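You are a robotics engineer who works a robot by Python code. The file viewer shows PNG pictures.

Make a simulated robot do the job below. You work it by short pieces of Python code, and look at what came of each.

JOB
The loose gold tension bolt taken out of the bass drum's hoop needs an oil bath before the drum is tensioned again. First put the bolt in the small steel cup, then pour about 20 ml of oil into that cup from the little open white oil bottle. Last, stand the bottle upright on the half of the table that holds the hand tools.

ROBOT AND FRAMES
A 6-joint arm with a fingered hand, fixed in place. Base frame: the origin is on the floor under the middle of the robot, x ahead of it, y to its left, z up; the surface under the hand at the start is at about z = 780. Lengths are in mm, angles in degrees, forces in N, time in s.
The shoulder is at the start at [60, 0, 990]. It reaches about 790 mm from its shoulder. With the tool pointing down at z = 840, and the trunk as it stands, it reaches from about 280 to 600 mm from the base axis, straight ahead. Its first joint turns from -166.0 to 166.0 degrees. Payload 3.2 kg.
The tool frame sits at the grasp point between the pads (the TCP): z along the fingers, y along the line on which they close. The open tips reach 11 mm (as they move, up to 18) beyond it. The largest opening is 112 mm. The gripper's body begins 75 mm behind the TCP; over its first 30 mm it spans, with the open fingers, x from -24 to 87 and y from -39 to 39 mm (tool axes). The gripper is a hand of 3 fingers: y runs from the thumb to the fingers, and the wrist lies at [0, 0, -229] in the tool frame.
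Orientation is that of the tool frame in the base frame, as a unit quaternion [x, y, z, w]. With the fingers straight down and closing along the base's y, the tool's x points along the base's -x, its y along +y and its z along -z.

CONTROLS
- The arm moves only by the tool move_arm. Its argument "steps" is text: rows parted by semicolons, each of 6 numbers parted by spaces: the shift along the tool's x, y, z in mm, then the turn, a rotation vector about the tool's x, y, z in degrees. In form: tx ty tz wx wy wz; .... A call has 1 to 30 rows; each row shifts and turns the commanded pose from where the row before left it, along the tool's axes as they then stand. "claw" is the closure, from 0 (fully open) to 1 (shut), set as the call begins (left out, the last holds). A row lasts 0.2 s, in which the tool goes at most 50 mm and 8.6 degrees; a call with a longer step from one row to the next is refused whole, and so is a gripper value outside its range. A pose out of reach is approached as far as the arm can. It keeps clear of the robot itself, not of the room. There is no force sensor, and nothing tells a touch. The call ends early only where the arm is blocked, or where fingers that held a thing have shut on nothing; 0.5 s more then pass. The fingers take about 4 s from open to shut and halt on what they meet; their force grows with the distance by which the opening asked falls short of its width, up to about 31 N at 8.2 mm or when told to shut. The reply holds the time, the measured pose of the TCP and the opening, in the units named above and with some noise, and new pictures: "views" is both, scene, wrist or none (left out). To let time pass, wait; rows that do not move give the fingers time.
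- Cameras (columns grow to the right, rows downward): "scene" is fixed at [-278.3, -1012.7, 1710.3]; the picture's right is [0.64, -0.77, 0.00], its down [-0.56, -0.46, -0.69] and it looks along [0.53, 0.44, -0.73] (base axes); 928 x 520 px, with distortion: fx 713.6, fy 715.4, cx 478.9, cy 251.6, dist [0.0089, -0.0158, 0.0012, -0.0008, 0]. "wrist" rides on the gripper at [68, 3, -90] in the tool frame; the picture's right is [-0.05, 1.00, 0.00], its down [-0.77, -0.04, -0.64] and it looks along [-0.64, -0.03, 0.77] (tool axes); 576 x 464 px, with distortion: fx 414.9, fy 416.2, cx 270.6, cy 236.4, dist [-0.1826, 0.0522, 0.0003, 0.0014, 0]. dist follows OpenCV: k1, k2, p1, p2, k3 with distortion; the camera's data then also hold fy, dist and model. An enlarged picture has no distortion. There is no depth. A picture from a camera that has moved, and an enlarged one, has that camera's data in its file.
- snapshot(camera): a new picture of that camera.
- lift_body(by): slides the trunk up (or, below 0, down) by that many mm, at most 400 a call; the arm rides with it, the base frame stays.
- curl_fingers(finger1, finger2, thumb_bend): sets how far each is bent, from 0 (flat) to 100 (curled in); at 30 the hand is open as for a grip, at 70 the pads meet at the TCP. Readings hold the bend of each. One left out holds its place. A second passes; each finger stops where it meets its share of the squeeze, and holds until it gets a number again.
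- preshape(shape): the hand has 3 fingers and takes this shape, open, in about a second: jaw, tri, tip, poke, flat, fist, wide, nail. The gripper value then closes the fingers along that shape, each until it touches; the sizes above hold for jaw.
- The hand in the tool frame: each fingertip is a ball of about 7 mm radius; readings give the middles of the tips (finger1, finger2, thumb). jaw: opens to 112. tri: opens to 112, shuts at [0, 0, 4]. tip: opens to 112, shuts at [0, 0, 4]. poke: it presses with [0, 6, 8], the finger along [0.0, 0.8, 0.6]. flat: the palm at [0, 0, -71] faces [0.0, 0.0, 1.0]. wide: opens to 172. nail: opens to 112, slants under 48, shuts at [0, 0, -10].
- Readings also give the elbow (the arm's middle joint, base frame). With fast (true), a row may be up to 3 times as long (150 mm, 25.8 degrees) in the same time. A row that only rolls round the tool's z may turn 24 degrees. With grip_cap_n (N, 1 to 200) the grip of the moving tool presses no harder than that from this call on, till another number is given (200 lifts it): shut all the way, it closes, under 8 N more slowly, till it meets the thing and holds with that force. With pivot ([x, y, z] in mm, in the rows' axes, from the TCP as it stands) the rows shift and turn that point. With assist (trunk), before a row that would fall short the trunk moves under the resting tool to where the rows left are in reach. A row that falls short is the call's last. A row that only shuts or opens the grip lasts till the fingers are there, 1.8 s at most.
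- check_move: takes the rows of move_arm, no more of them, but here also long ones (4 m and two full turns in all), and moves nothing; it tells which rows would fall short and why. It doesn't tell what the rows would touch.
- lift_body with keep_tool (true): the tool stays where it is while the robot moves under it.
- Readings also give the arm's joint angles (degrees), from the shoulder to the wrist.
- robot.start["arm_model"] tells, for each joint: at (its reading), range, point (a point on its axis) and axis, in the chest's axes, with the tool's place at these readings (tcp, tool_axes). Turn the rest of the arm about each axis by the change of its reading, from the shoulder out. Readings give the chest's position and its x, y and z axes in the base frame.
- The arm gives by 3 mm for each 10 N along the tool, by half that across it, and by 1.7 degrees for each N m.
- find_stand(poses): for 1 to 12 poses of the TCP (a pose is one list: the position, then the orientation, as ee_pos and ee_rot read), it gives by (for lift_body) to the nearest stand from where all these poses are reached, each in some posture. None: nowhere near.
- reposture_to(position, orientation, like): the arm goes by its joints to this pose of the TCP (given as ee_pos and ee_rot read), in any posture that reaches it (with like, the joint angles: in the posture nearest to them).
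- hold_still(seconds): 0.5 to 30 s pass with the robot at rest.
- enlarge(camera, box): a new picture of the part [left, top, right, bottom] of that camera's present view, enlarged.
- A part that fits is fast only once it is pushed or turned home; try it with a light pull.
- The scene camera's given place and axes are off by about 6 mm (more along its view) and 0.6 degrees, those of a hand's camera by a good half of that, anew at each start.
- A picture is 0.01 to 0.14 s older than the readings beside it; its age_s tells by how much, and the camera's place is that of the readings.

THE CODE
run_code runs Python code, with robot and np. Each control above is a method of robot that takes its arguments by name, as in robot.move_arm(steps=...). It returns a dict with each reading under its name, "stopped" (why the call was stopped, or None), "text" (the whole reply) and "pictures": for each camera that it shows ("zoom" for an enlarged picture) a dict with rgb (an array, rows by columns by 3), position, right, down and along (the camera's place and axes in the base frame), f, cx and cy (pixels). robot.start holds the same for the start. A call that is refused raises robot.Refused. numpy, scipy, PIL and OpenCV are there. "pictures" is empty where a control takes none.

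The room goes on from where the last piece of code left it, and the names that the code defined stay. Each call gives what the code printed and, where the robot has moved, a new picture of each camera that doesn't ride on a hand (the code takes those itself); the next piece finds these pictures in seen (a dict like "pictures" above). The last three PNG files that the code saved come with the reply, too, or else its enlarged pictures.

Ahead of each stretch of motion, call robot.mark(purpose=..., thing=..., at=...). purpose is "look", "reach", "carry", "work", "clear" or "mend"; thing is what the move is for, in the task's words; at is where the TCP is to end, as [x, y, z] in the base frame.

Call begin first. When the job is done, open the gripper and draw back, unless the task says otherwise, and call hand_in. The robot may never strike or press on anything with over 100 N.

Request:
begin()

```text
The code runs in /workdir/runs/start0.
t: 0.0
ee_pos: [332.0, -78.3, 1076.8]
ee_rot: [0.0, 1.0, 0.0, 0.0]
opening: 112.0
shape: jaw
bend: [30.0, 30.0, 30.0]
fingertips: [[10.6, 61.3, 4.9], [-10.1, 61.6, 4.7], [-0.1, -63.0, 5.1]]
joint angles: [16.1, -2.6, 0.0, 96.1, -32.9, 104.6, -139.0]
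elbow: [80.8, -5.6, 1288.9]
trunk travel left (down, up): [-473.0, 117.0]
chest position: [-0.7, 1.2, 990.0]
chest axes: [[1.0, 0.0002, 0.0], [-0.0002, 1.0, -0.0001], [0.0, 0.0001, 1.0]]
at 0 s; pictures: scene
```

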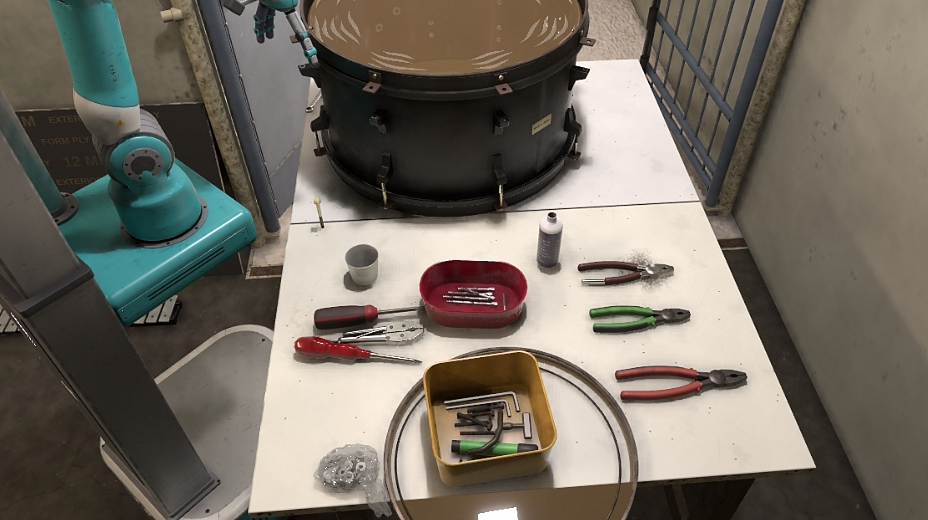

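```python
import json
from PIL import Image
for k,v in robot.start.items():
    if k not in('pictures','text'): print(k, v)
for k,v in robot.start['pictures'].items():
    print(k,{a:b for a,b in v.items() if a!='rgb'})
def save(p,n): Image.fromarray(p['rgb']).save(n)
z1=robot.enlarge(camera='scene',box=[280,180,400,300]);print(z1['text'])
z2=robot.enlarge(camera='scene',box=[500,195,600,285])
w=robot.snapshot(camera='wrist');print(w['text'])
save(z1['pictures']['zoom'],'a.png');save(z2['pictures']['zoom'],'b.png');save(w['pictures']['wrist'],'c.png')
print({a:b for a,b in z1['pictures']['zoom'].items() if a!='rgb'})
print({a:b for a,b in w['pictures']['wrist'].items() if a!='rgb'})
```

```text
stopped None
t 0.0
ee_pos [332.0, -78.3, 1076.8]
ee_rot [0.0, 1.0, 0.0, 0.0]
opening 112.0
shape jaw
bend [30.0, 30.0, 30.0]
fingertips [[10.6, 61.3, 4.9], [-10.1, 61.6, 4.7], [-0.1, -63.0, 5.1]]
joint angles [16.1, -2.6, 0.0, 96.1, -32.9, 104.6, -139.0]
elbow [80.8, -5.6, 1288.9]
trunk travel left (down, up) [-473.0, 117.0]
chest position [-0.7, 1.2, 990.0]
chest axes [[1.0, 0.0002, 0.0], [-0.0002, 1.0, -0.0001], [0.0, 0.0001, 1.0]]
arm_model {'at': [16.11, -2.62, 0.0, 96.13, -32.87, 104.56, -139.0], 'range': [[-164.0, 164.0], [-84.0, 118.0], [0.0, 0.0], [2.0, 147.0], [-164.0, 164.0], [-164.0, 164.0], [-172.0, 172.0]], 'point': [[60.0, 0.0, -152.2], [60.0, -0.1, 0.1], [56.2, 1.1, 88.7], [79.6, -5.7, 297.1], [161.8, -29.5, 325.8], [332.1, -78.7, 314.9], [332.1, -78.6, 244.9]], 'axis': [[0.0, 0.0001, -1.0], [0.2776, 0.9607, 0.0], [0.0, 0.0, 0.0], [0.2776, 0.9607, 0.0], [0.9589, -0.277, -0.0614], [0.6537, 0.5682, -0.4998], [0.0003, 0.0003, -1.0]], 'slides': [False, False, False, False, False, False, False], 'tcp': [332.2, -78.6, 86.1], 'tool_axes': [[-1.0, 0.0002, -0.0003], [0.0002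, 1.0, 0.0003], [0.0003, 0.0003, -1.0]]}
scene {'position': array([ -278.3, -1012.7,  1710.3]), 'right': array([ 0.6398, -0.7685,  0.    ]), 'down': array([-0.5578, -0.4644, -0.6879]), 'along': array([ 0.5287,  0.4402, -0.7258]), 'f': 713.6, 'cx': 478.9, 'cy': 251.6, 'fy': 715.4, 'dist': array([ 0.0089, -0.0158,  0.0012, -0.0008,  0.    ]), 'model': 'radial', 'age_s': 0.055}
wrist {'position': array([ 265. ,  -74.9, 1165.1]), 'right': array([0.0453, 0.999 , 0.0011]), 'down': array([ 0.7711, -0.0357,  0.6358]), 'along': array([ 0.6352, -0.0279, -0.7718]), 'f': 414.9, 'cx': 270.6, 'cy': 236.4, 'fy': 416.2, 'dist': array([-0.1826,  0.0522,  0.0003,  0.0014,  0.    ]), 'model': 'radial', 'age_s': 0.046}
4.33 times; it has an f, cx and cy of its own
taken
{'position': array([ -278.3, -1012.7,  1710.3]), 'right': array([ 0.6398, -0.7685,  0.    ]), 'down': array([-0.5578, -0.4644, -0.6879]), 'along': array([ 0.5287,  0.4402, -0.7258]), 'f': 3090.0, 'cx': 1064.8, 'cy': 309.3, 'age_s': 0.055}
{'position': array([ 265. ,  -74.9, 1165.1]), 'right': array([0.0453, 0.999 , 0.0011]), 'down': array([ 0.7711, -0.0357,  0.6358]), 'along': array([ 0.6352, -0.0279, -0.7718]), 'f': 414.9, 'cx': 270.6, 'cy': 236.4, 'fy': 416.2, 'dist': array([-0.1826,  0.0522,  0.0003,  0.0014,  0.    ]), 'model': 'radial', 'age_s': 0.046}
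at 0 s; pictures: a.png, b.png, c.png
```

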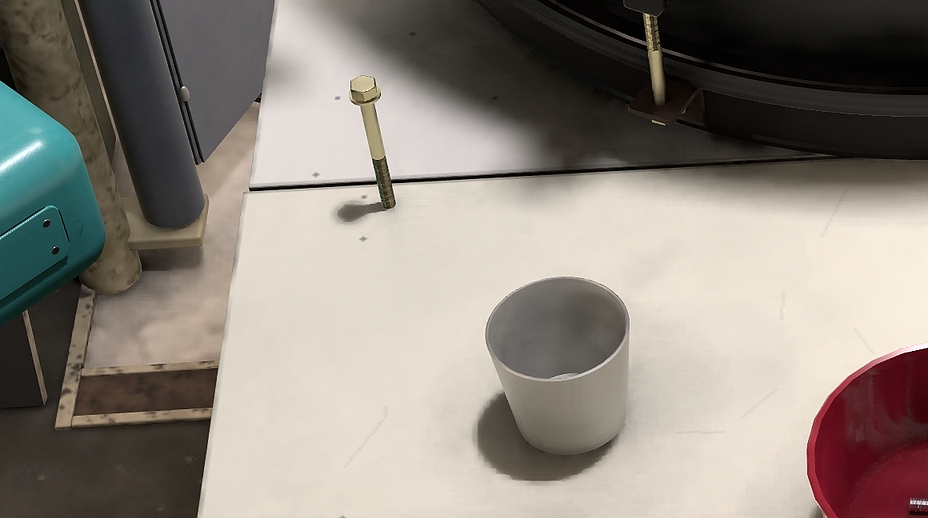

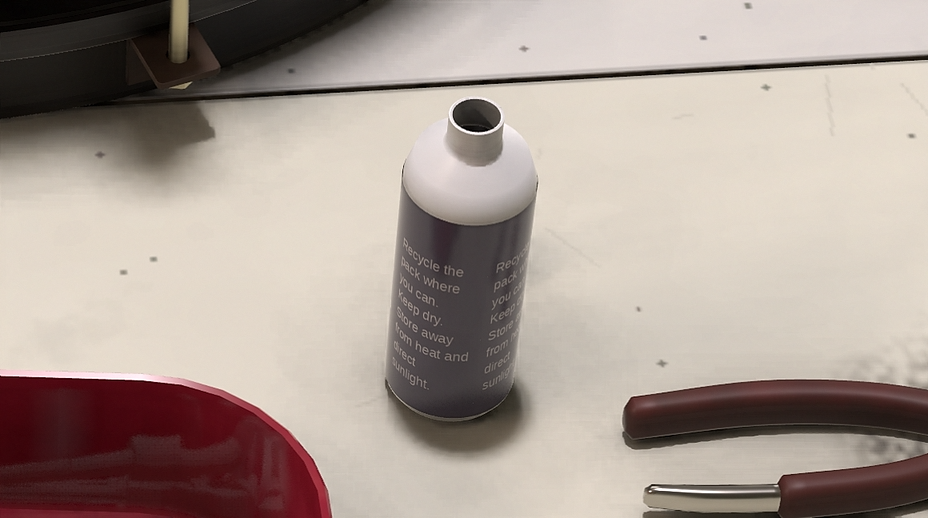

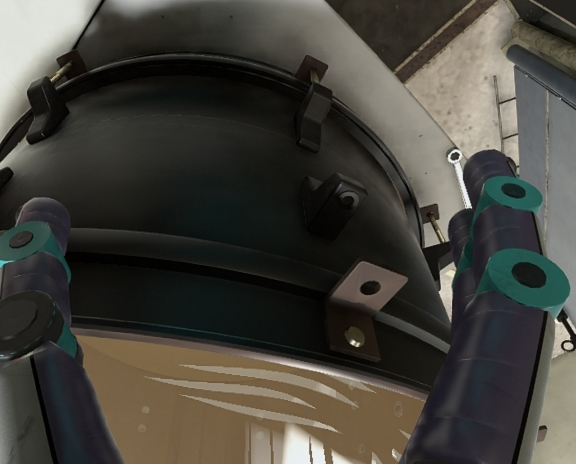

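```python
import cv2
from scipy.spatial.transform import Rotation as Rot
def ray(p,u,v):
    if 'dist' in p:
        K=np.array([[p['f'],0,p['cx']],[0,p.get('fy',p['f']),p['cy']],[0,0,1]])
        x,y=cv2.undistortPoints(np.array([[[u,v]]],float),K,np.array(p['dist']))[0,0]
    else:
        x=(u-p['cx'])/p['f'];y=(v-p['cy'])/p['f']
    d=np.array(p['along'])+x*np.array(p['right'])+y*np.array(p['down'])
    return np.array(p['position']),d/np.linalg.norm(d)
def atz(p,u,v,z):
    o,d=ray(p,u,v);return o+d*(z-o[2])/d[2]
def proj(p,P):
    P=np.atleast_2d(P)-p['position']
    c=np.stack([P@p['right'],P@p['down'],P@p['along']],1)
    if 'dist' in p:
        K=np.array([[p['f'],0,p['cx']],[0,p.get('fy',p['f']),p['cy']],[0,0,1]])
        return cv2.projectPoints(c,np.zeros(3),np.zeros(3),K,np.array(p['dist']))[0][:,0]
    return np.stack([p['cx']+p['f']*c[:,0]/c[:,2],p['cy']+p['f']*c[:,1]/c[:,2]],1)
np.set_printoptions(precision=1,suppress=True,linewidth=150)
Z1=z1['pictures']['zoom'];Z2=z2['pictures']['zoom'];S0=robot.start['pictures']['scene'];W0=w['pictures']['wrist']
b=atz(Z1,389,205,780);print('bolt base',b)
for h in (40,50,55,60,65,70):print(h,proj(Z1,b+[0,0,h]))
print('table corners',[atz(S0,*q,780) for q in [(249,513),(816,467),(290,224),(701,202),(640,60)]])
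print('cup base',atz(Z1,571,418,780))
print('bottle base',atz(Z2,450,375,780))
z3=robot.enlarge(camera='scene',box=[290,190,350,240]);save(z3['pictures']['zoom'],'a.png')
z4=robot.enlarge(camera='scene',box=[325,235,400,295]);save(z4['pictures']['zoom'],'b.png')
z5=robot.enlarge(camera='scene',box=[200,0,460,240]);save(z5['pictures']['zoom'],'c.png')
Z3,Z4,Z5=[z['pictures']['zoom'] for z in (z3,z4,z5)]
```

```text
bolt base [ 261.4 -186.5  780. ]
40 [[373.9 136.8]]
50 [[370.  119.4]]
55 [[368.  110.5]]
60 [[366.  101.7]]
65 [[364.   92.8]]
70 [[362.   83.8]]
table corners [array([-163.9, -519.2,  780. ]), array([  383.4, -1074.6,   780. ]), array([ 228.7, -132.8,  780. ]), array([ 773.5, -692.7,  780. ]), array([1135.3, -340.8,  780. ])]
cup base [ 226.3 -334.6  780. ]
bottle base [ 461.5 -555.6  780. ]
at 0 s; pictures: a.png, b.png, c.png
```

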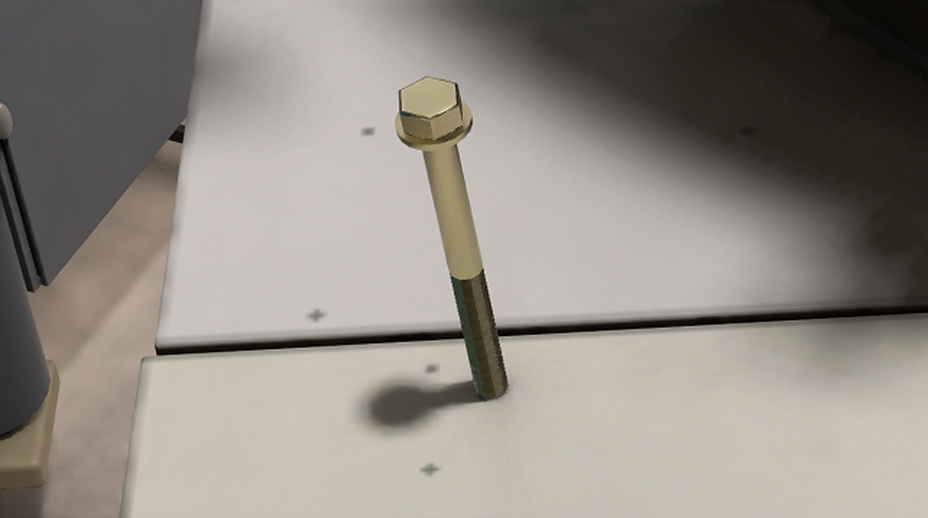

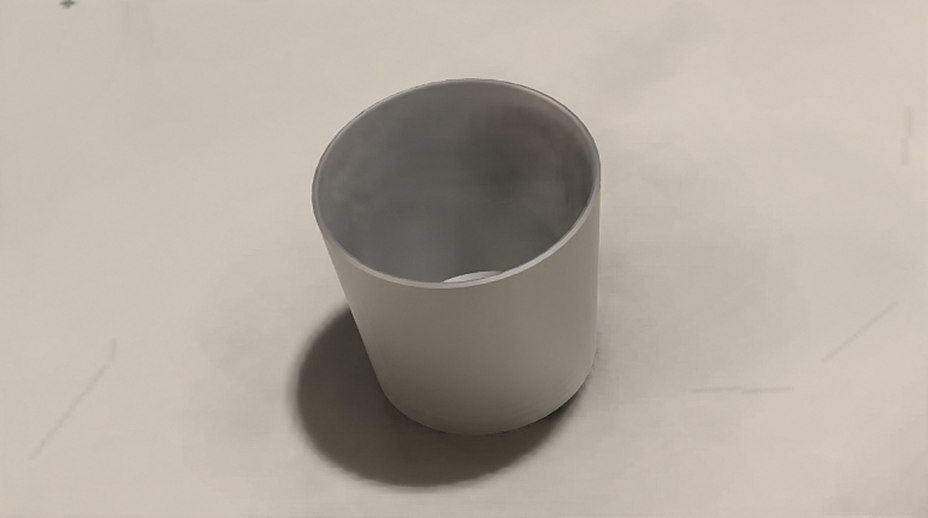

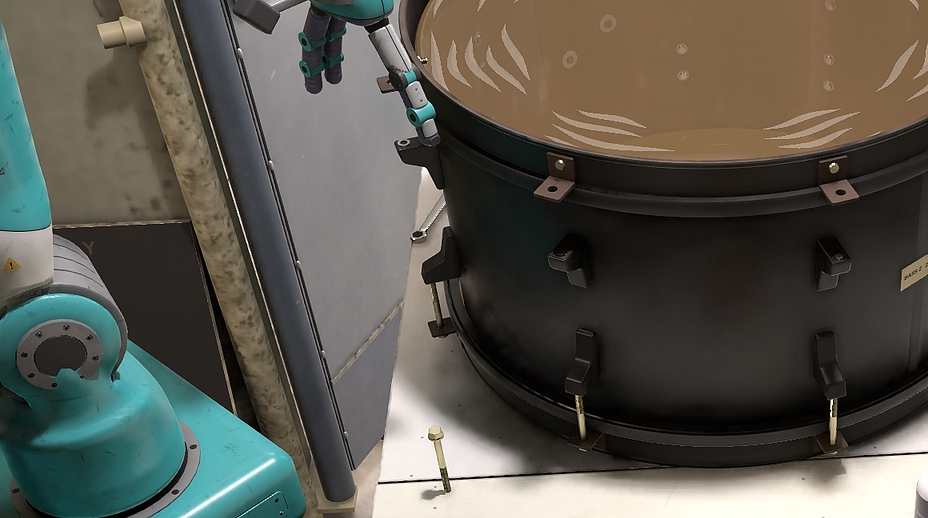

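```python
from scipy.optimize import least_squares
def circ(c,r,z,n=360):
    a=np.linspace(0,2*np.pi,n);return np.stack([c[0]+r*np.cos(a),c[1]+r*np.sin(a),np.full(n,z)],1)
def cres(p,pts,c,r,z):
    return [np.linalg.norm(atz(p,u,v,z)[:2]-c)-r for u,v in pts]
# cup
rim=[(312,195),(322,155),(360,112),(420,85),(470,78),(530,88),(580,118),(601,170),(585,220),(540,262),(490,283),(440,288),(380,278),(330,243)]
bot=[(385,397),(410,420),(440,431),(475,434),(520,426),(560,405),(585,378)]
f=lambda x:cres(Z4,rim,x[:2],x[2],780+x[3])+cres(Z4,bot,x[:2],x[4],780)
s=least_squares(f,[226,-334,29,57,23]);print('cup',s.x,np.round(s.fun,1));cup0=s.x
z6=robot.enlarge(camera='scene',box=[515,205,585,275]);Z6=z6['pictures']['zoom'];save(Z6,'a.png')
# drum
top=[(305,22),(318,43),(345,62),(400,74),(450,76),(500,71),(545,57),(575,35),(586,12)]
bt=[(328,165),(350,190),(400,211),(450,216),(500,211),(545,192),(572,165)]
f=lambda x:cres(S0,top,x[:2],x[2],780+x[3])+cres(S0,bt,x[:2],x[2],780)
s=least_squares(f,[600,-200,240,280]);print('drum',s.x,np.round(s.fun,1));drum=s.x
print('bolt',atz(Z3,491,387,780));b=atz(Z3,491,387,780)
for h in (56,58,60,62,64,66,68,70):print(h,proj(Z3,b+[0,0,h]))
d=(b+[0,0,60]-Z3['position'])@Z3['along'];print('mm/px',d/Z3['f'])
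for q in [(420,285),(440,263),(500,262),(527,285),(500,312),(440,311)]:print('tray',atz(S0,*q,825))
for q in [(252,212),(113,308),(185,160),(255,240)]:print('plate',atz(S0,*q,838),atz(S0,*q,800))
print(proj(S0,[[60,0,990],[60,0,838],[60,0,860]]))
z7=robot.enlarge(camera='scene',box=[0,0,420,340]);Z7=z7['pictures']['zoom'];save(Z7,'b.png')
z8=robot.enlarge(camera='scene',box=[235,0,345,80]);Z8=z8['pictures']['zoom'];save(Z8,'c.png')
R0=Rot.from_quat(robot.start['ee_rot']);tips=R0.apply(robot.start['fingertips'])+robot.start['ee_pos'];print(proj(Z8,tips))
print(proj(W0,tips))
```

```text
cup [ 228.8 -332.5   28.1   49.2   22.5] [-0.2 -0.1  0.2  0.   0.1 -0.1  0.2  0.1  0.   0.1  0.3 -0.1 -0.1 -0.3  0.1  0.3  0.2  0.  -0.1 -0.2 -0.3]
drum [ 630.4 -177.5  264.2  305.8] [-5.9 -0.3  5.9 -0.5 -2.4  0.2  1.5 -2.4 -7.6  4.6  2.3 -3.4 -5.4  0.6  4.8  8.1]
bolt [ 261.6 -186.2  780. ]
56 [[439.6 155.9]]
58 [[437.7 147.4]]
60 [[435.8 138.9]]
62 [[433.9 130.3]]
64 [[432.  121.8]]
66 [[430.1 113.2]]
68 [[428.2 104.6]]
70 [[426.3  96. ]]
mm/px 0.17262973133698753
tray [ 247.2 -449.8  825. ]
tray [ 304.4 -442.3  825. ]
tray [ 370.8 -518.5  825. ]
tray [ 359.2 -584.3  825. ]
tray [ 287.  -585.5  825. ]
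tray [ 227.8 -511.1  825. ]
plate [ 173.9 -112.1  838. ] [193.6 -72.9 800. ]
plate [-101.7 -121.2  838. ] [-94.  -82.4 800. ]
plate [182.8 103.  838. ] [202.9 151.6 800. ]
plate [ 133.5 -172.2  838. ] [ 151.4 -135.5  800. ]
[[128.8 149.7]
 [159.5 218.2]
 [155.4 209. ]]
[[238.1 269.3]
 [300.  236.8]
 [583.1 418.1]]
[[493.3 170.4]
 [475.7 230.6]
 [ 56.7 218.6]]
at 0 s; pictures: a.png, b.png, c.png
```

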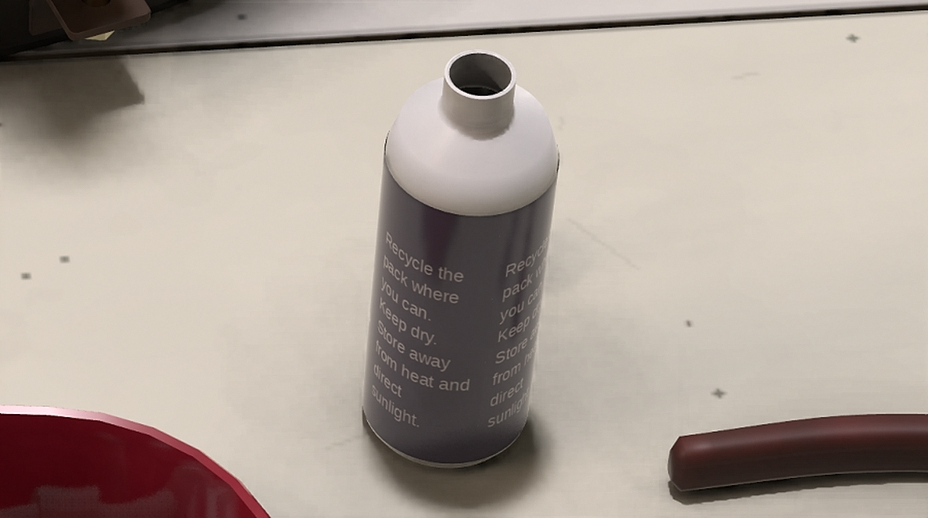

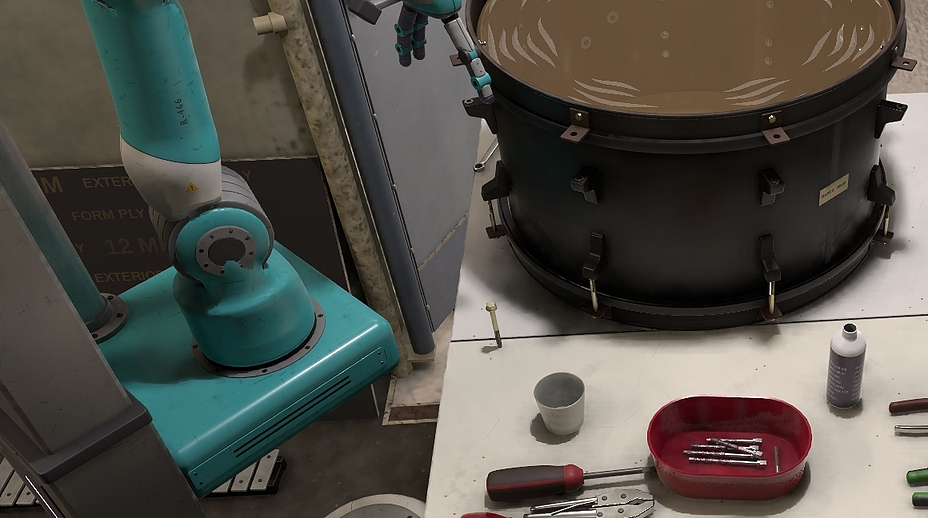

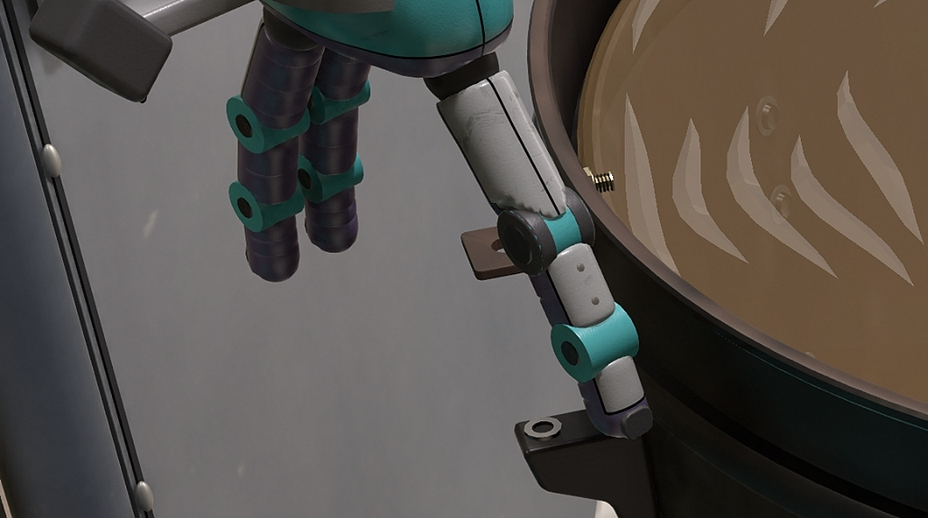

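```python
mouth=[(444,74),(455,56),(480,50),(505,58),(517,77),(505,94),(480,99),(456,92)]
bb=[(366,428),(385,450),(420,465),(450,468),(485,461),(515,443)]
lab=[(388,172),(410,197),(440,211),(475,216),(515,211),(545,192)]
f=lambda x:cres(Z6,mouth,x[:2],x[2],780+x[3])+cres(Z6,bb,x[:2],x[4]-0.5,780)+cres(Z6,lab,x[:2],x[4],780+x[5])
s=least_squares(f,[461,-555,9,110,20,80]);print('bottle',s.x,np.round(s.fun,1));bot0=s.x
print('inner',np.round(cres(Z6,[(449,74),(480,54),(512,77),(480,95)],s.x[:2],0,780+s.x[3]),1))
for h in range(84,110,2):print(h,np.round(cres(Z6,[(475,139),(450,130),(500,133)],s.x[:2],0,780+h),1))
zw=robot.enlarge(camera='wrist',box=[0,0,576,464]);ZW=zw['pictures']['zoom'];save(ZW,'a.png');print(ZW['rgb'].shape,ZW['f'],ZW['cx'],ZW['cy'])
z9=robot.enlarge(camera='scene',box=[270,0,620,225]);Z9=z9['pictures']['zoom'];save(Z9,'b.png')
z10=robot.enlarge(camera='scene',box=[535,207,570,235]);Z10=z10['pictures']['zoom'];save(Z10,'c.png')
AM=robot.start['arm_model']
q0=np.array(AM['at']);PT=np.array(AM['point']);AX=np.array(AM['axis']);RNG=np.array(AM['range'])
def fk(q,chest=np.array([-0.7,1.2,990.]),full=False):
    R=np.eye(3);t=np.zeros(3);pts=[]
    for i in range(7):
        pts.append(R@PT[i]+t+chest)
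        if i==2: continue
        a=AX[i]/np.linalg.norm(AX[i])
        Ri=Rot.from_rotvec(a*np.radians(q[i]-q0[i])).as_matrix()
        t=R@(PT[i]-Ri@PT[i])+t;R=R@Ri
    p=R@np.array(AM['tcp'])+t+chest;Rt=R@np.array(AM['tool_axes']).T
    return (p,Rt,np.array(pts)) if full else (p,Rt)
idx=[0,1,3,4,5,6]
def ik(p,R,qs,chest=np.array([-0.7,1.2,990.])):
    def f(x):
        q=np.zeros(7);q[idx]=x;pp,RR=fk(q,chest)
        return np.r_[pp-p,300*Rot.from_matrix(RR@R.T).as_rotvec()]
    s=least_squares(f,np.clip(np.array(qs)[idx],RNG[idx,0]+.01,RNG[idx,1]-.01),bounds=(RNG[idx,0],RNG[idx,1]))
    q=np.zeros(7);q[idx]=s.x;return q,np.linalg.norm(s.fun)
print(fk(q0))
```

```text
bottle [ 461.7 -555.1    8.1  109.7   20.5   85.2] [-0.2 -0.3 -0.1  0.2  0.4  0.2 -0.1 -0.1  0.5  0.6  0.1 -0.2 -0.6 -0.2 -0.2  0.1  0.1 -0.1  0.2 -0.2]
inner [6.7 6.7 7.4 6.7]
84 [ 5.8  9.5 10.5]
86 [3.7 7.9 8.9]
88 [1.7 6.5 7.5]
90 [0.8 5.5 6.5]
92 [2.6 5.2 6.1]
94 [4.6 5.8 6.3]
96 [6.7 6.9 7.2]
98 [8.7 8.4 8.5]
100 [10.8 10.1 10.1]
102 [12.9 11.9 11.8]
104 [14.9 13.8 13.6]
106 [17.  15.8 15.5]
108 [19.1 17.7 17.4]
(461, 576, 3) 356.2 270.8 235.3
(array([ 331.5,  -77.4, 1076.1]), array([[-1.,  0.,  0.],
       [ 0.,  1.,  0.],
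       [-0.,  0., -1.]]))
at 0 s; pictures: a.png, b.png, c.png
```

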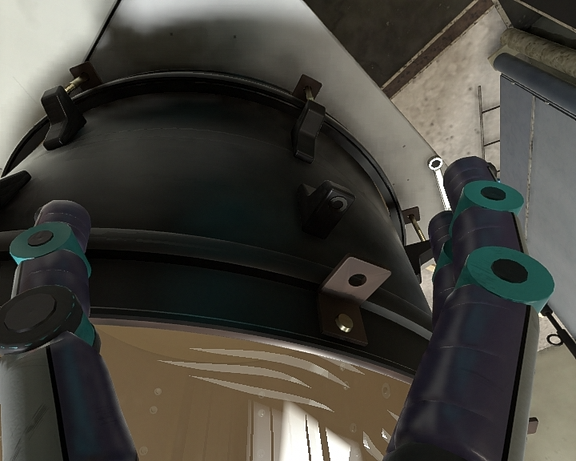

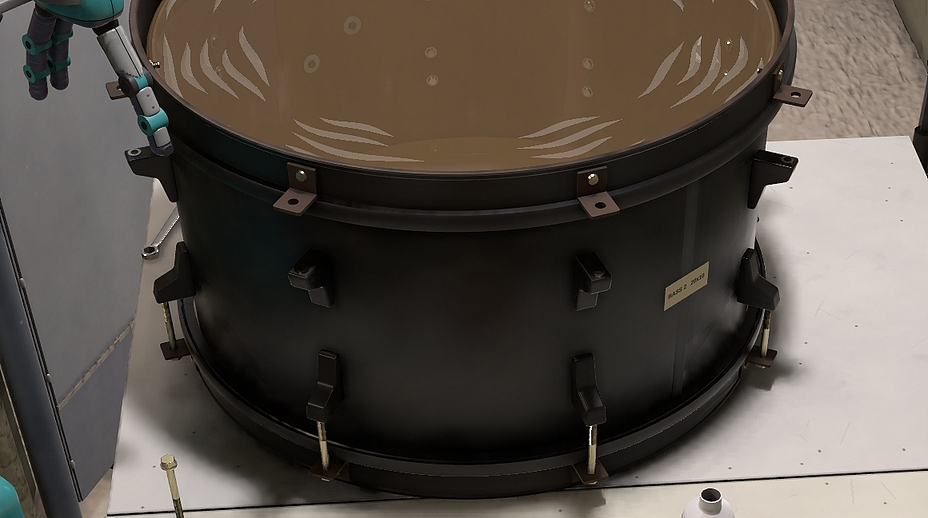

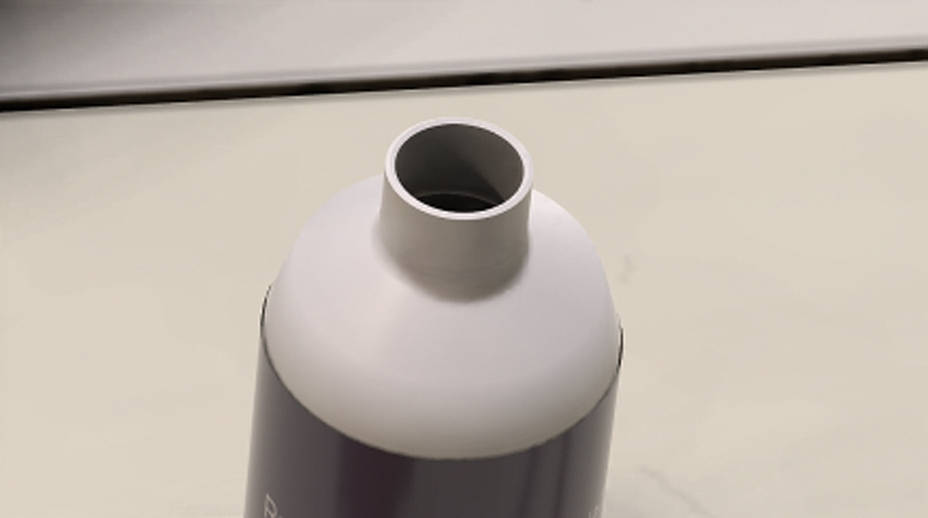

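```python
def corr(p,x):
    Rc=Rot.from_rotvec(np.radians(x[3:6])).as_matrix();q=dict(p)
    q['position']=p['position']+x[:3]
    for k in('right','down','along'):q[k]=Rc@p[k]
    return q
def tri(obs):
    A=np.zeros((3,3));b=np.zeros(3);L=[]
    for p,u,v in obs:
        o,d=ray(p,u,v);M=np.eye(3)-np.outer(d,d);A+=M;b+=M@o;L.append((o,M))
    P=np.linalg.solve(A,b);return P,[np.linalg.norm(M@(P-o)) for o,M in L]
f=lambda x:np.r_[(proj(corr(Z8,x),tips)-[[273,256],[332,228],[620,408]]).ravel()/5,x[:3]/5,x[3:]/0.4]
sc=least_squares(f,np.zeros(6)).x;print(np.round(sc,2).tolist())
print('claw',tri([(ZW,357,279),(corr(Z8,sc),503,245)]))
print('washer',tri([(ZW,340,202),(corr(Z8,sc),542,427)]))
print('wrench',tri([(ZW,435,163),(corr(Z9,sc),150,252)]))
print('lowclaw',tri([(ZW,310,92),(corr(Z9,sc),172,346)]),tri([(ZW,80,80),(corr(Z9,sc),325,467)]))
bolt=atz(corr(Z3,sc),491,387,780);print('bolt',bolt)
cupc=atz(corr(Z4,sc),*proj(Z4,[*cup0[:2],780])[0],780);botc=atz(corr(Z6,sc),*proj(Z6,[*bot0[:2],780])[0],780);print(cupc,botc)
def ori(az,pitch=90):
    # tool z towards azimuth az, pitched down; tool x is up/forward
    u=np.array([np.cos(np.radians(az)),np.sin(np.radians(az)),0]);k=np.array([0,0,1.]);c,s=np.cos(np.radians(pitch)),np.sin(np.radians(pitch))
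    z=c*u-s*k;x=s*u+c*k;return np.stack([x,np.cross(z,x),z],1)
U=np.array([np.cos(np.radians(-40)),np.sin(np.radians(-40)),0])
keys=[([332,-78,1077],180,90),(bolt+[0,0,160],110,90),(bolt+[0,0,68],110,90),(bolt+[0,0,140],100,90),(cupc+[0,0,140],50,90),(cupc+[0,0,70],50,90),(cupc+[0,0,150],40,90),(botc-70*U+[0,0,100],-40,35),(botc+[0,0,55],-40,30),(botc+[0,0,130],-40,30),(cupc-40*U+[0,0,100],-40,70),(cupc-62*U+[0,0,75],-40,110),(cupc-62*U+[0,0,85],-40,135)]
q=q0.copy()
for a,b in zip(keys,keys[1:]):
    for t in np.linspace(0,1,9)[1:]:
        p=np.array(a[0])*(1-t)+np.array(b[0])*t;q,e=ik(p,ori(a[1]*(1-t)+b[1]*t,a[2]*(1-t)+b[2]*t),q)
        if t in(.5,1):print(p,q,round(e,1),fk(q,full=True)[2][5])
```

```text
[-1.99, 1.83, -0.37, 0.03, 0.15, 0.25]
claw (array([ 374.5,  -43.9, 1062.4]), [np.float64(0.1082909721958528), np.float64(0.10829097219577817)])
washer (array([ 375.6,  -42.3, 1005.1]), [np.float64(0.3757863104886639), np.float64(0.3757863104886332)])
wrench (array([472.8, 108.3, 790.2]), [np.float64(0.21237957387927775), np.float64(0.21237957387917183)])
lowclaw (array([376.1, -41.4, 814.1]), [np.float64(1.7199370007445405), np.float64(1.7199370007444126)]) (array([ 352.5, -254.7,  816.9]), [np.float64(3.7563595239611534), np.float64(3.756359523961106)])
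bolt [ 252.8 -182.6  780. ]
[ 220.8 -328.8  780. ] [ 453.7 -550.4  780. ]
[ 292.4 -130.3 1008.5] [  29.4   -4.8    0.   113.2  -24.6   85.  -109. ] 0.0 [ 292.4 -130.3 1237.3]
[ 252.8 -182.6  940. ] [ 43.5  -0.6   0.  124.4 -17.9  65.8 -81.5] 0.0 [ 252.9 -182.6 1168.8]
[ 252.8 -182.6  894. ] [ 43.5   4.5   0.  130.1 -14.   52.9 -77.5] 0.0 [ 252.9 -182.6 1122.8]
[ 252.8 -182.6  848. ] [ 43.5  11.4   0.  134.3 -10.3  39.9 -73.8] 0.0 [ 252.9 -182.6 1076.8]
[ 252.8 -182.6  884. ] [ 43.5   5.9   0.  131.1 -13.1  50.  -71.7] 0.0 [ 252.9 -182.6 1112.8]
[ 252.8 -182.6  920. ] [ 43.5   1.4   0.  127.1 -16.2  60.2 -69.7] 0.0 [ 252.9 -182.6 1148.8]
[ 236.8 -255.7  920. ] [ 55.3   9.4   0.  116.9 -17.   62.8 -57.3] 0.0 [ 236.9 -255.8 1148.8]
[ 220.8 -328.8  920. ] [ 63.9  18.9   0.  103.1 -18.6  68.  -42.6] 0.0 [ 220.9 -328.9 1148.8]
[ 220.8 -328.8  885. ] [ 63.9  22.1   0.  106.7 -16.   59.8 -40. ] 0.0 [ 220.9 -328.9 1113.8]
[ 220.8 -328.8  850. ] [ 63.9  26.    0.  109.5 -13.7  51.9 -37.6] 0.0 [ 220.9 -328.9 1078.8]
[ 220.8 -328.8  890. ] [ 63.9  21.6   0.  106.3 -16.4  60.9 -35.3] 0.0 [ 220.9 -328.9 1118.8]
[ 220.8 -328.8  930. ] [ 63.9  18.2   0.  101.9 -19.4  70.4 -33.4] 0.0 [ 220.9 -328.9 1158.8]
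[ 310.4 -417.1  905. ] [ 70.8  35.7   0.   84.5  14.9  64.1 -16. ] 0.0 [ 204.8 -417.2 1107.9]
[ 400.1 -505.4  880. ] [ 62.9  44.1   0.   92.8 110.3  24.2 -47.8] 0.0 [ 256.4 -385.  1011.2]
[ 426.9 -527.9  857.5] [ 61.5  52.2   0.   83.6 115.2  24.6 -51.5] 0.0 [ 279.  -403.9  980.4]
[ 453.7 -550.4  835. ] [ 60.2  61.    0.   72.2 116.6  24.1 -51.1] 0.0 [ 301.8 -423.1  949.4]
[ 453.7 -550.4  872.5] [ 60.2  56.3   0.   72.9 107.4  22.  -40.1] 0.0 [ 301.8 -423.1  986.9]
[ 453.7 -550.4  910. ] [ 60.2  52.1   0.   72.4  94.2  20.4 -25.4] 0.0 [ 301.8 -423.1 1024.4]
[ 321.9 -426.8  895. ] [ 65.8  26.7   0.  110.5  66.1  19.9  -5.6] 0.0 [ 209.2 -332.3 1070.3]
[ 190.2 -303.1  880. ] [ 74.4   8.    0.  133.5  20.8  28.2  24.3] 0.0 [ 130.2 -252.9 1095. ]
[ 181.8 -296.   867.5] [ 67.6  16.8   0.  120.  -13.2  50.3  49.2] 0.0 [ 181.7 -296.2 1096.3]
[ 173.3 -289.   855. ] [ 62.9  29.3   0.  105.9 -29.5  75.   51.2] 0.0 [ 233.3 -339.4 1070. ]
[ 173.3 -289.   860. ] [ 60.6  37.7   0.   94.5 -39.4  94.3  46.3] 0.0 [ 267.5 -368.1 1052.9]
[ 173.3 -289.   865. ] [ 58.9  46.7   0.   83.3 -51.  114.4  37.8] 0.0 [ 297.2 -393.1 1026.7]
at 0 s; pictures: none, as the robot has not moved
```

```python
cmd=[np.array(robot.start['ee_pos'],float),Rot.from_quat(robot.start['ee_rot']).as_matrix()]
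def rows_of(path):
    p,R=cmd;out=[]
    for p2,R2 in path:
        d=R.T@(np.array(p2)-p);w_=np.degrees(Rot.from_matrix(R.T@R2).as_rotvec())
        assert np.linalg.norm(d)<50 and np.linalg.norm(w_)<8.6,(d,w_)
        out.append(' '.join('%.3f'%v for v in np.r_[d,w_]));p,R=np.array(p2),R2
    return '; '.join(out)
def show(r):
    for k in('stopped','t','ee_pos','ee_rot','opening','bend','fingertips','joint angles','chest position'):print(k,r.get(k),end=' | ')
    print('\nerr',np.array(r['ee_pos'])-cmd[0],np.degrees(Rot.from_matrix(Rot.from_quat(r['ee_rot']).as_matrix()@cmd[1].T).as_rotvec()))
def go(path,quiet=False,**kw):
    global last
    r=robot.move_arm(steps=rows_of(path),**kw);cmd[0]=np.array(path[-1][0],float);cmd[1]=path[-1][1];last=r
    if not quiet or r['stopped']:show(r)
    return r
def ss(t,a=0,b=1):
    t=np.clip((t-a)/(b-a),0,1);return t*t*(3-2*t)
def T(n):return np.linspace(0,1,n+1)[1:]
robot.mark(purpose='reach',thing='gold tension bolt',at=[253,-183,848])
r=robot.preshape(shape='tri');print(r['text'])
p0=cmd[0].copy();p1=bolt+[0,0,135]
path=[(p0+(p1-p0)*np.array([ss(t,0,.65),ss(t,0,.85),ss(t,.15,1)]),ori(180-70*ss(t,.15,1))) for t in T(16)]
r=go(path,claw=0.6,views='wrist');W1=r['pictures']['wrist'];r1=r;save(W1,'a.png')
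Z11=robot.enlarge(camera='scene',box=[250,120,390,240])['pictures']['zoom'];save(Z11,'b.png')
print(proj(W1,[bolt,bolt+[0,0,69],cupc+[0,0,50]]))
```

```text
t: 0.9
ee_pos: [332.0, -78.4, 1076.8]
ee_rot: [0.0, 1.0, 0.0, 0.0]
opening: 112.0
shape: tri
bend: [30.0, 30.0, 30.0]
fingertips: [[10.6, 61.3, 4.9], [-10.1, 61.6, 4.7], [-0.1, -63.0, 5.1]]
joint angles: [16.1, -2.6, 0.0, 96.1, -32.9, 104.6, -139.0]
elbow: [80.8, -5.6, 1288.9]
trunk travel left (down, up): [-473.0, 117.0]
chest position: [-0.7, 1.2, 990.0]
chest axes: [[1.0, -0.0001, 0.0], [0.0001, 1.0, -0.0001], [0.0, 0.0001, 1.0]]
stopped None | t 4.4 | ee_pos [251.6, -183.6, 914.7] | ee_rot [0.575, 0.818, 0.001, -0.001] | opening 45.1 | bend [54.0, 54.0, 54.0] | fingertips [[10.0, 28.8, 3.9], [-9.7, 29.2, 2.4], [0.0, -29.7, 4.5]] | joint angles [43.8, 2.0, 0.0, 127.7, -15.7, 59.0, -79.4] | chest position [-0.7, 1.2, 990.0] | 
err [-1.2 -1.  -0.3] [ 0.2  0.  -0.2]
[[270.7  70.2]
 [270.6 122.1]
 [154.9 305.4]]
at 4 s; pictures: scene, a.png, b.png
```

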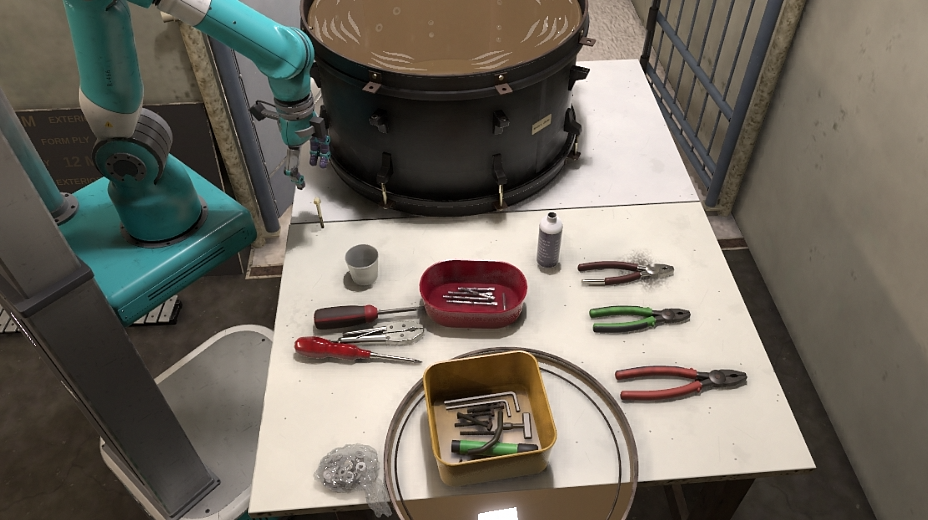

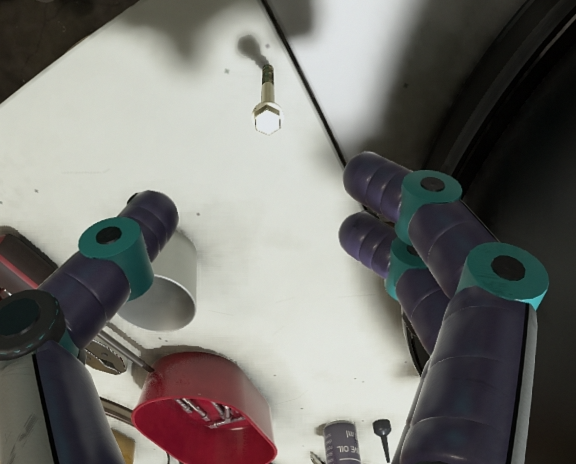

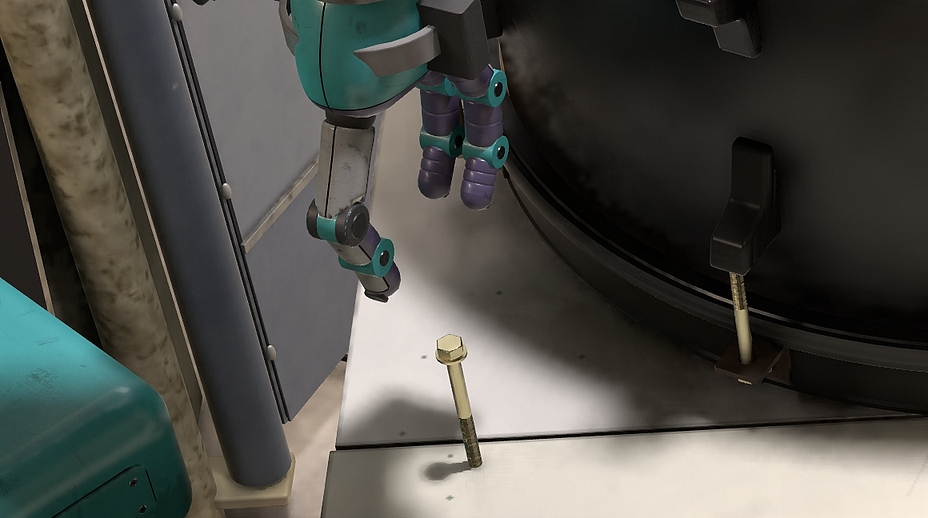

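```python
def zoom(cam,box,name=None):
    p=robot.enlarge(camera=cam,box=[int(v) for v in box])['pictures']['zoom']
    if name:save(p,name)
    return p
ZA=zoom('wrist',[210,40,330,150],'a.png');ZB=zoom('wrist',[300,390,420,464],'b.png');ZC=zoom('wrist',[100,130,420,350],'c.png')
def tipsof(r):return Rot.from_quat(r['ee_rot']).apply(r['fingertips'])+r['ee_pos']
print(ZA['rgb'].shape,ZB['rgb'].shape,ZC['rgb'].shape)
print(proj(ZC,tipsof(r1)),proj(corr(Z11,sc),tipsof(r1)))
print(proj(ZA,[bolt,bolt+[0,0,69]]))
```

```text
(461, 576, 3) (461, 576, 3) (461, 576, 3)
[[487.7 127.3]
 [478.4 233.9]
 [116.6 192.3]] [[435.1 182.5]
 [478.2 189.9]
 [383.8 279.5]]
[[291.2 134.3]
 [291.2 348.6]]
at 4 s; pictures: a.png, b.png, c.png
```

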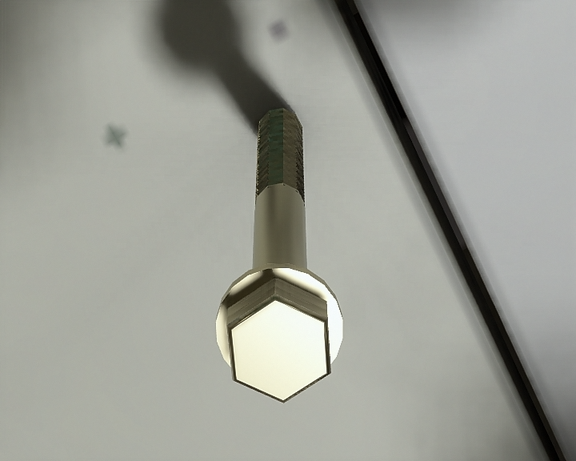

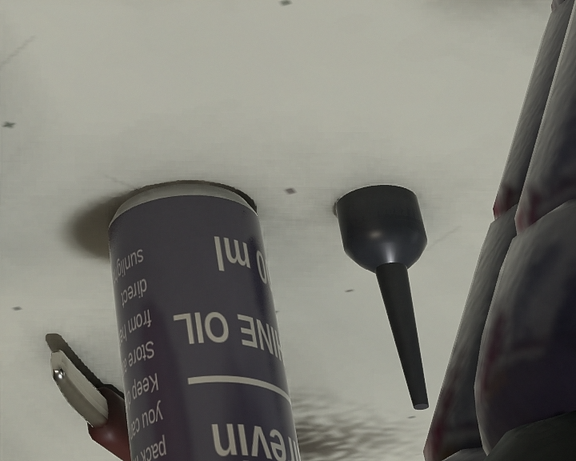

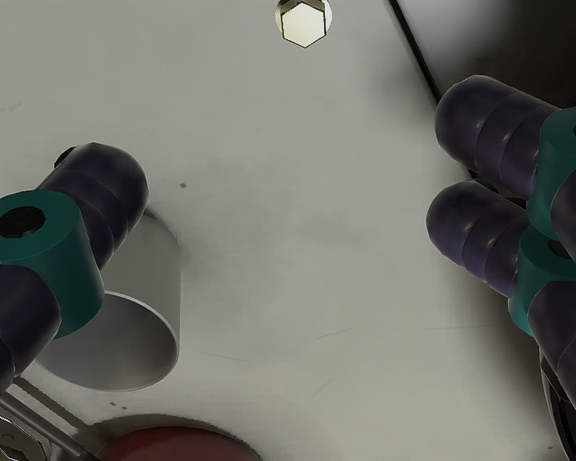

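```python
def wcorr(p,x):
    # correction in the camera's own axes
    B=np.stack([p['right'],p['down'],p['along']],1)
    return corr(p,np.r_[B@x[:3],B@x[3:6]])
def isS(p):return p['position'][2]>1600
known=[(Z8,tips,[[273,256],[332,228],[620,408]],4.),(Z11,tipsof(r1),[[435,182],[478,193],[384,281]],2.5),(ZC,tipsof(r1),[[481,121],[469,222],[105,186]],3.)]
feats={'claw':[(ZW,357,279),(Z8,503,245)],'washer':[(ZW,340,202),(Z8,542,427)],'wrench':[(ZW,435,163),(Z9,150,252)],
'bolttop':[(ZA,281,350),(Z3,429,96)],'t_foot':[(ZA,280,131),(Z3,491,387)],'t_s1':[(ZA,116,136),(Z3,430,469)],'t_s2':[(ZA,279,29),(Z3,432,369)],'t_s3':[(ZC,183,185),(Z4,67,3)]}
wc=np.zeros(6)
def C(p):return corr(p,sc) if isS(p) else wcorr(p,wc)
def bundle():
    global sc,wc,ZT,F
    names=list(feats);x0=np.r_[sc,wc,780,np.concatenate([tri([(C(p),u,v) for p,u,v in feats[n]])[0] for n in names])]
    def f(x):
        c=lambda p:corr(p,x[:6]) if isS(p) else wcorr(p,x[6:12])
        res=[x[:3]/5,x[3:6]/.4,x[6:9]/2.5,x[9:12]/.25,[(x[12]-780)/5]]
        for p,P,uv,s in known:res.append((proj(c(p),P)-uv).ravel()/s)
        for i,n in enumerate(names):
            P=x[13+3*i:16+3*i]
            for p,u,v in feats[n]:
                d=(P-p['position'])@p['along'];s=np.hypot(1.5,0.5*p['f']/d)
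                res.append((proj(c(p),P)[0]-[u,v])/s)
            if n.startswith('t_'):res.append([(P[2]-x[12])/.2])
        return np.concatenate(res)
    s=least_squares(f,x0);sc,wc,ZT=s.x[:6],s.x[6:12],s.x[12];F={n:s.x[13+3*i:16+3*i] for i,n in enumerate(names)}
    print(np.round(sc,2).tolist(),np.round(wc,2).tolist(),ZT,'max res',np.abs(s.fun).max());print(F)
bundle()
print('cap front',atz(C(ZB),376,185,ZT),'bottle front',atz(C(ZB),182,181,ZT))
d=np.linalg.norm(atz(C(ZB),376,185,ZT)-ZB['position']);print(d,ZB['f'])
print(atz(C(ZB),336,205,ZT),atz(C(ZB),416,199,ZT),atz(C(ZB),112,218,ZT),atz(C(ZB),255,208,ZT))
cap=(atz(C(ZB),336,205,ZT)+atz(C(ZB),416,199,ZT))/2;print(cap)
for h in (50,55,60,65,70):print(h,proj(C(ZB),cap+[0,0,h]),proj(C(Z6),cap+[0,0,h]))
```

```text
[13.66, -10.29, -48.38, 1.66, -1.0, 1.36] [4.06, 2.2, 8.64, 1.02, -1.48, 1.19] 803.072367781053 max res 42.1715728864529
{'claw': array([ 368.7,  -47.6, 1068.2]), 'washer': array([ 370.4,  -45.9, 1013.8]), 'wrench': array([448.6,  78.8, 832.9]), 'bolttop': array([ 254.1, -181.8,  856.8]), 't_foot': array([ 251.4, -182.2,  802.2]), 't_s1': array([ 232.4, -188.7,  802. ]), 't_s2': array([ 248.1, -171.1,  802.2]), 't_s3': array([ 225.7, -232.3,  805.9])}
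cap front [ 441.9 -461.   803.1] bottle front [ 401.8 -470.9  803.1]
448.60403288009246 1818.4
[ 437.3 -471.3  803.1] [ 452.7 -464.2  803.1] [ 393.  -490.1  803.1] [ 421.1 -477.4  803.1]
[ 445.  -467.7  803.1]
50 [[430.6 457.1]] [[188.4  89.5]]
55 [[436.8 485.8]] [[188.9  73.1]]
60 [[443.1 515.1]] [[189.4  56.6]]
65 [[449.6 545.1]] [[189.9  40.1]]
70 [[456.2 575.9]] [[190.4  23.4]]
at 4 s; pictures: none, as the robot has not moved
```

```python
del feats['t_s3'];sc=np.zeros(6);wc=np.zeros(6)
bundle()
print('cap front',atz(C(ZB),376,185,ZT),'bottle front',atz(C(ZB),182,181,ZT))
print(atz(C(ZB),336,205,ZT),atz(C(ZB),416,199,ZT),atz(C(ZB),112,218,ZT),atz(C(ZB),255,208,ZT))
cap=(atz(C(ZB),336,205,ZT)+atz(C(ZB),416,199,ZT))/2;print(cap)
for h in (50,55,60,65,70):print(h,proj(C(ZB),cap+[0,0,h]),proj(C(Z6),cap+[0,0,h]))
for uv in [(290,190),(285,3),(9,125),(17,308),(349,290)]:print(uv,atz(C(ZB),*uv,ZT),proj(C(Z6),atz(C(ZB),*uv,ZT)))
cupc=atz(C(Z4),*proj(Z4,[*cup0[:2],780])[0],ZT);botc=atz(C(Z6),*proj(Z6,[*bot0[:2],780])[0],ZT);print(cupc,botc)
```

```text
[-2.5, 2.89, -1.01, 0.02, 0.09, 0.22] [1.38, 1.18, 0.77, 0.02, 0.05, 0.0] 780.8702090056013 max res 1.676761724561563
{'claw': array([ 375.9,  -42.4, 1061.9]), 'washer': array([ 377.2,  -40.6, 1004.4]), 'wrench': array([475. , 110.8, 788.5]), 'bolttop': array([ 253.5, -183.3,  850.7]), 't_foot': array([ 253. , -183.2,  780.9]), 't_s1': array([ 232.4, -190.3,  780.9]), 't_s2': array([ 249.3, -171.3,  780.9])}
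cap front [ 491.6 -514.6  780.9] bottle front [ 443.9 -527.1  780.9]
[ 486.7 -527.2  780.9] [ 504.8 -518.3  780.9] [ 434.5 -550.6  780.9] [ 467.6 -534.8  780.9]
[ 495.7 -522.7  780.9]
50 [[422.1 414.5]] [[469.6 110.2]]
55 [[427.2 437.9]] [[471.1  95. ]]
60 [[432.4 461.7]] [[472.7  79.8]]
65 [[437.7 486. ]] [[474.2  64.5]]
70 [[443.1 510.7]] [[475.7  49.1]]
(290, 190) [ 472.  -523.4  780.9] [[399.4 311.8]]
(285, 3) [ 433.2 -444.9  780.9] [[ 48. 251.]]
(9, 125) [ 392.8 -513.7  780.9] [[166.  478.9]]
(17, 308) [ 429.2 -607.3  780.9] [[580.7 582. ]]
(349, 290) [ 512.  -570.1  780.9] [[652.7 309.8]]
[ 221.1 -328.9  780.9] [ 453.8 -550.2  780.9]
at 4 s; pictures: none, as the robot has not moved
```

```python
bolt=np.array([253.3,-183.3,ZT]);Rb=ori(110)
p0=cmd[0].copy();p1=np.array([*bolt[:2],849.0])-1.8*Rb[:,1]+[0.5,0.4,0]
r=go([(p0+(p1-p0)*ss(t),Rb) for t in T(7)],claw=0.77,grip_cap_n=8,views='wrist');r2=r;W2=r['pictures']['wrist']
ZD=zoom('wrist',[170,110,390,290],'a.png');Z12=zoom('scene',[285,175,355,240],'b.png')
print(proj(C(ZD),[bolt+[0,0,69.8]]),proj(C(ZD),tipsof(r)),tipsof(r))
print('bolt in tool',Rot.from_quat(r['ee_rot']).inv().apply(bolt+[0,0,64]-r['ee_pos']))
```

```text
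stopped None | t 6.3 | ee_pos [251.7, -183.8, 849.8] | ee_rot [0.574, 0.819, 0.001, -0.001] | opening 27.3 | bend [61.0, 61.0, 60.0] | fingertips [[9.3, 20.2, 3.7], [-9.9, 20.2, 4.4], [-0.1, -20.9, 2.4]] | joint angles [43.8, 11.2, 0.0, 134.3, -10.3, 40.4, -74.2] | chest position [-0.7, 1.2, 990.0] | 
err [-0.4 -0.3  0.8] [ 0.2  0.  -0. ]
[[269.  291.3]] [[443.3 186.2]
 [432.1 325. ]
 [ 63.3 280.9]] [[ 267.5 -168.2  846.1]
 [ 274.1 -186.2  845.4]
 [ 232.1 -191.   847.4]]
bolt in tool [-0.1  1.7  4.9]
at 6 s; pictures: scene, a.png, b.png
```

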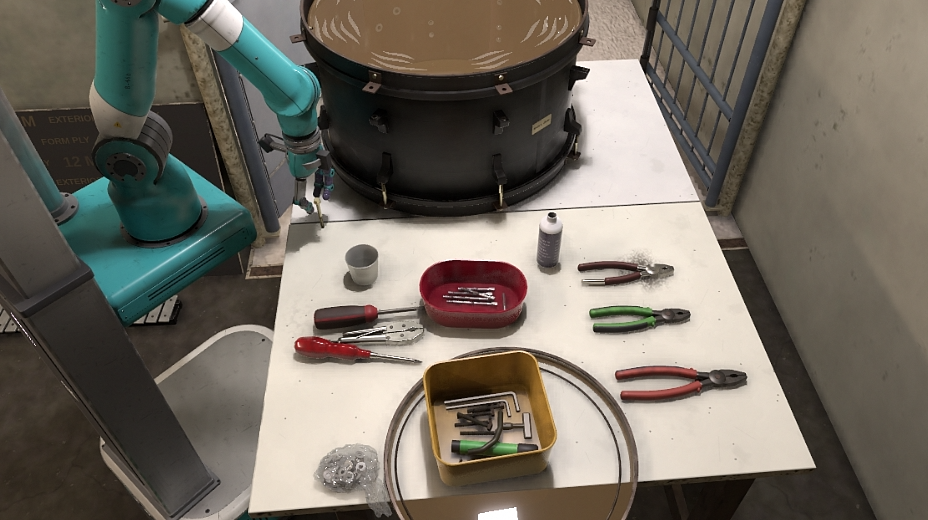

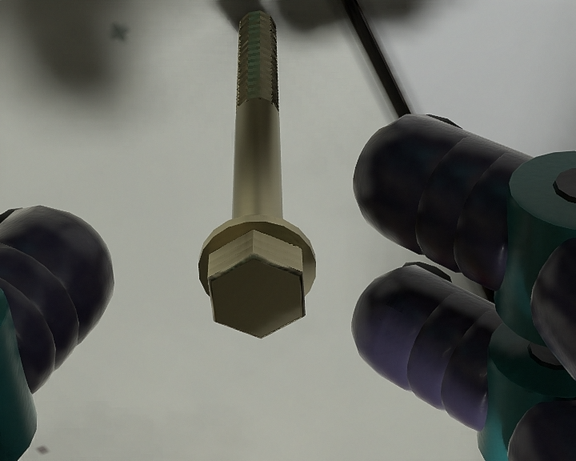

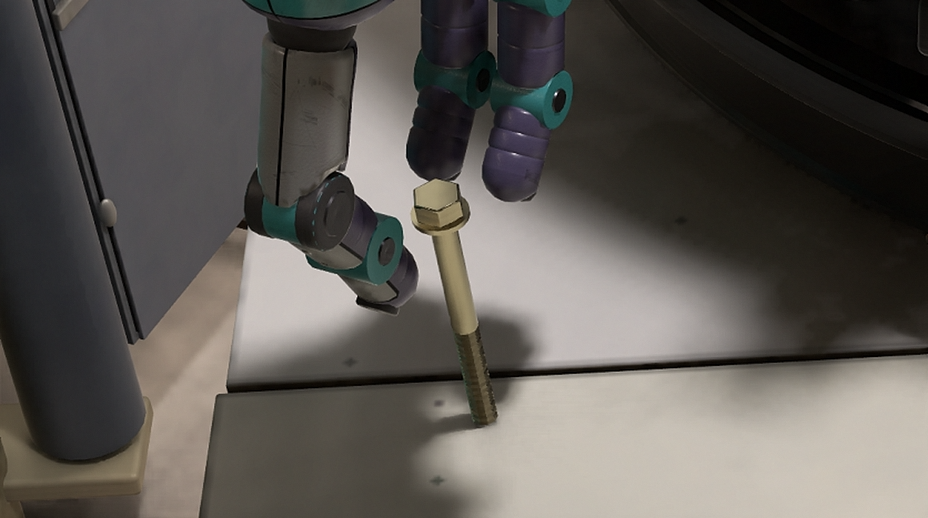

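```python
r=go([(cmd[0],cmd[1])],claw=1.0,grip_cap_n=8,views='wrist');r3=r
ZE=zoom('wrist',[170,90,390,290],'a.png');Z13=zoom('scene',[285,175,355,240],'b.png')
```

```text
stopped None | t 8.0 | ee_pos [251.6, -183.7, 849.8] | ee_rot [0.574, 0.819, 0.001, -0.001] | opening 5.5 | bend [70.0, 71.0, 67.0] | fingertips [[9.4, 7.9, 3.9], [-9.7, 5.1, 2.8], [0.2, -10.1, 2.2]] | joint angles [43.8, 11.2, 0.0, 134.3, -10.3, 40.3, -74.2] | chest position [-0.8, 1.2, 990.0] | 
err [-0.5 -0.2  0.8] [ 0.2  0.  -0. ]
at 8 s; pictures: scene, a.png, b.png
```

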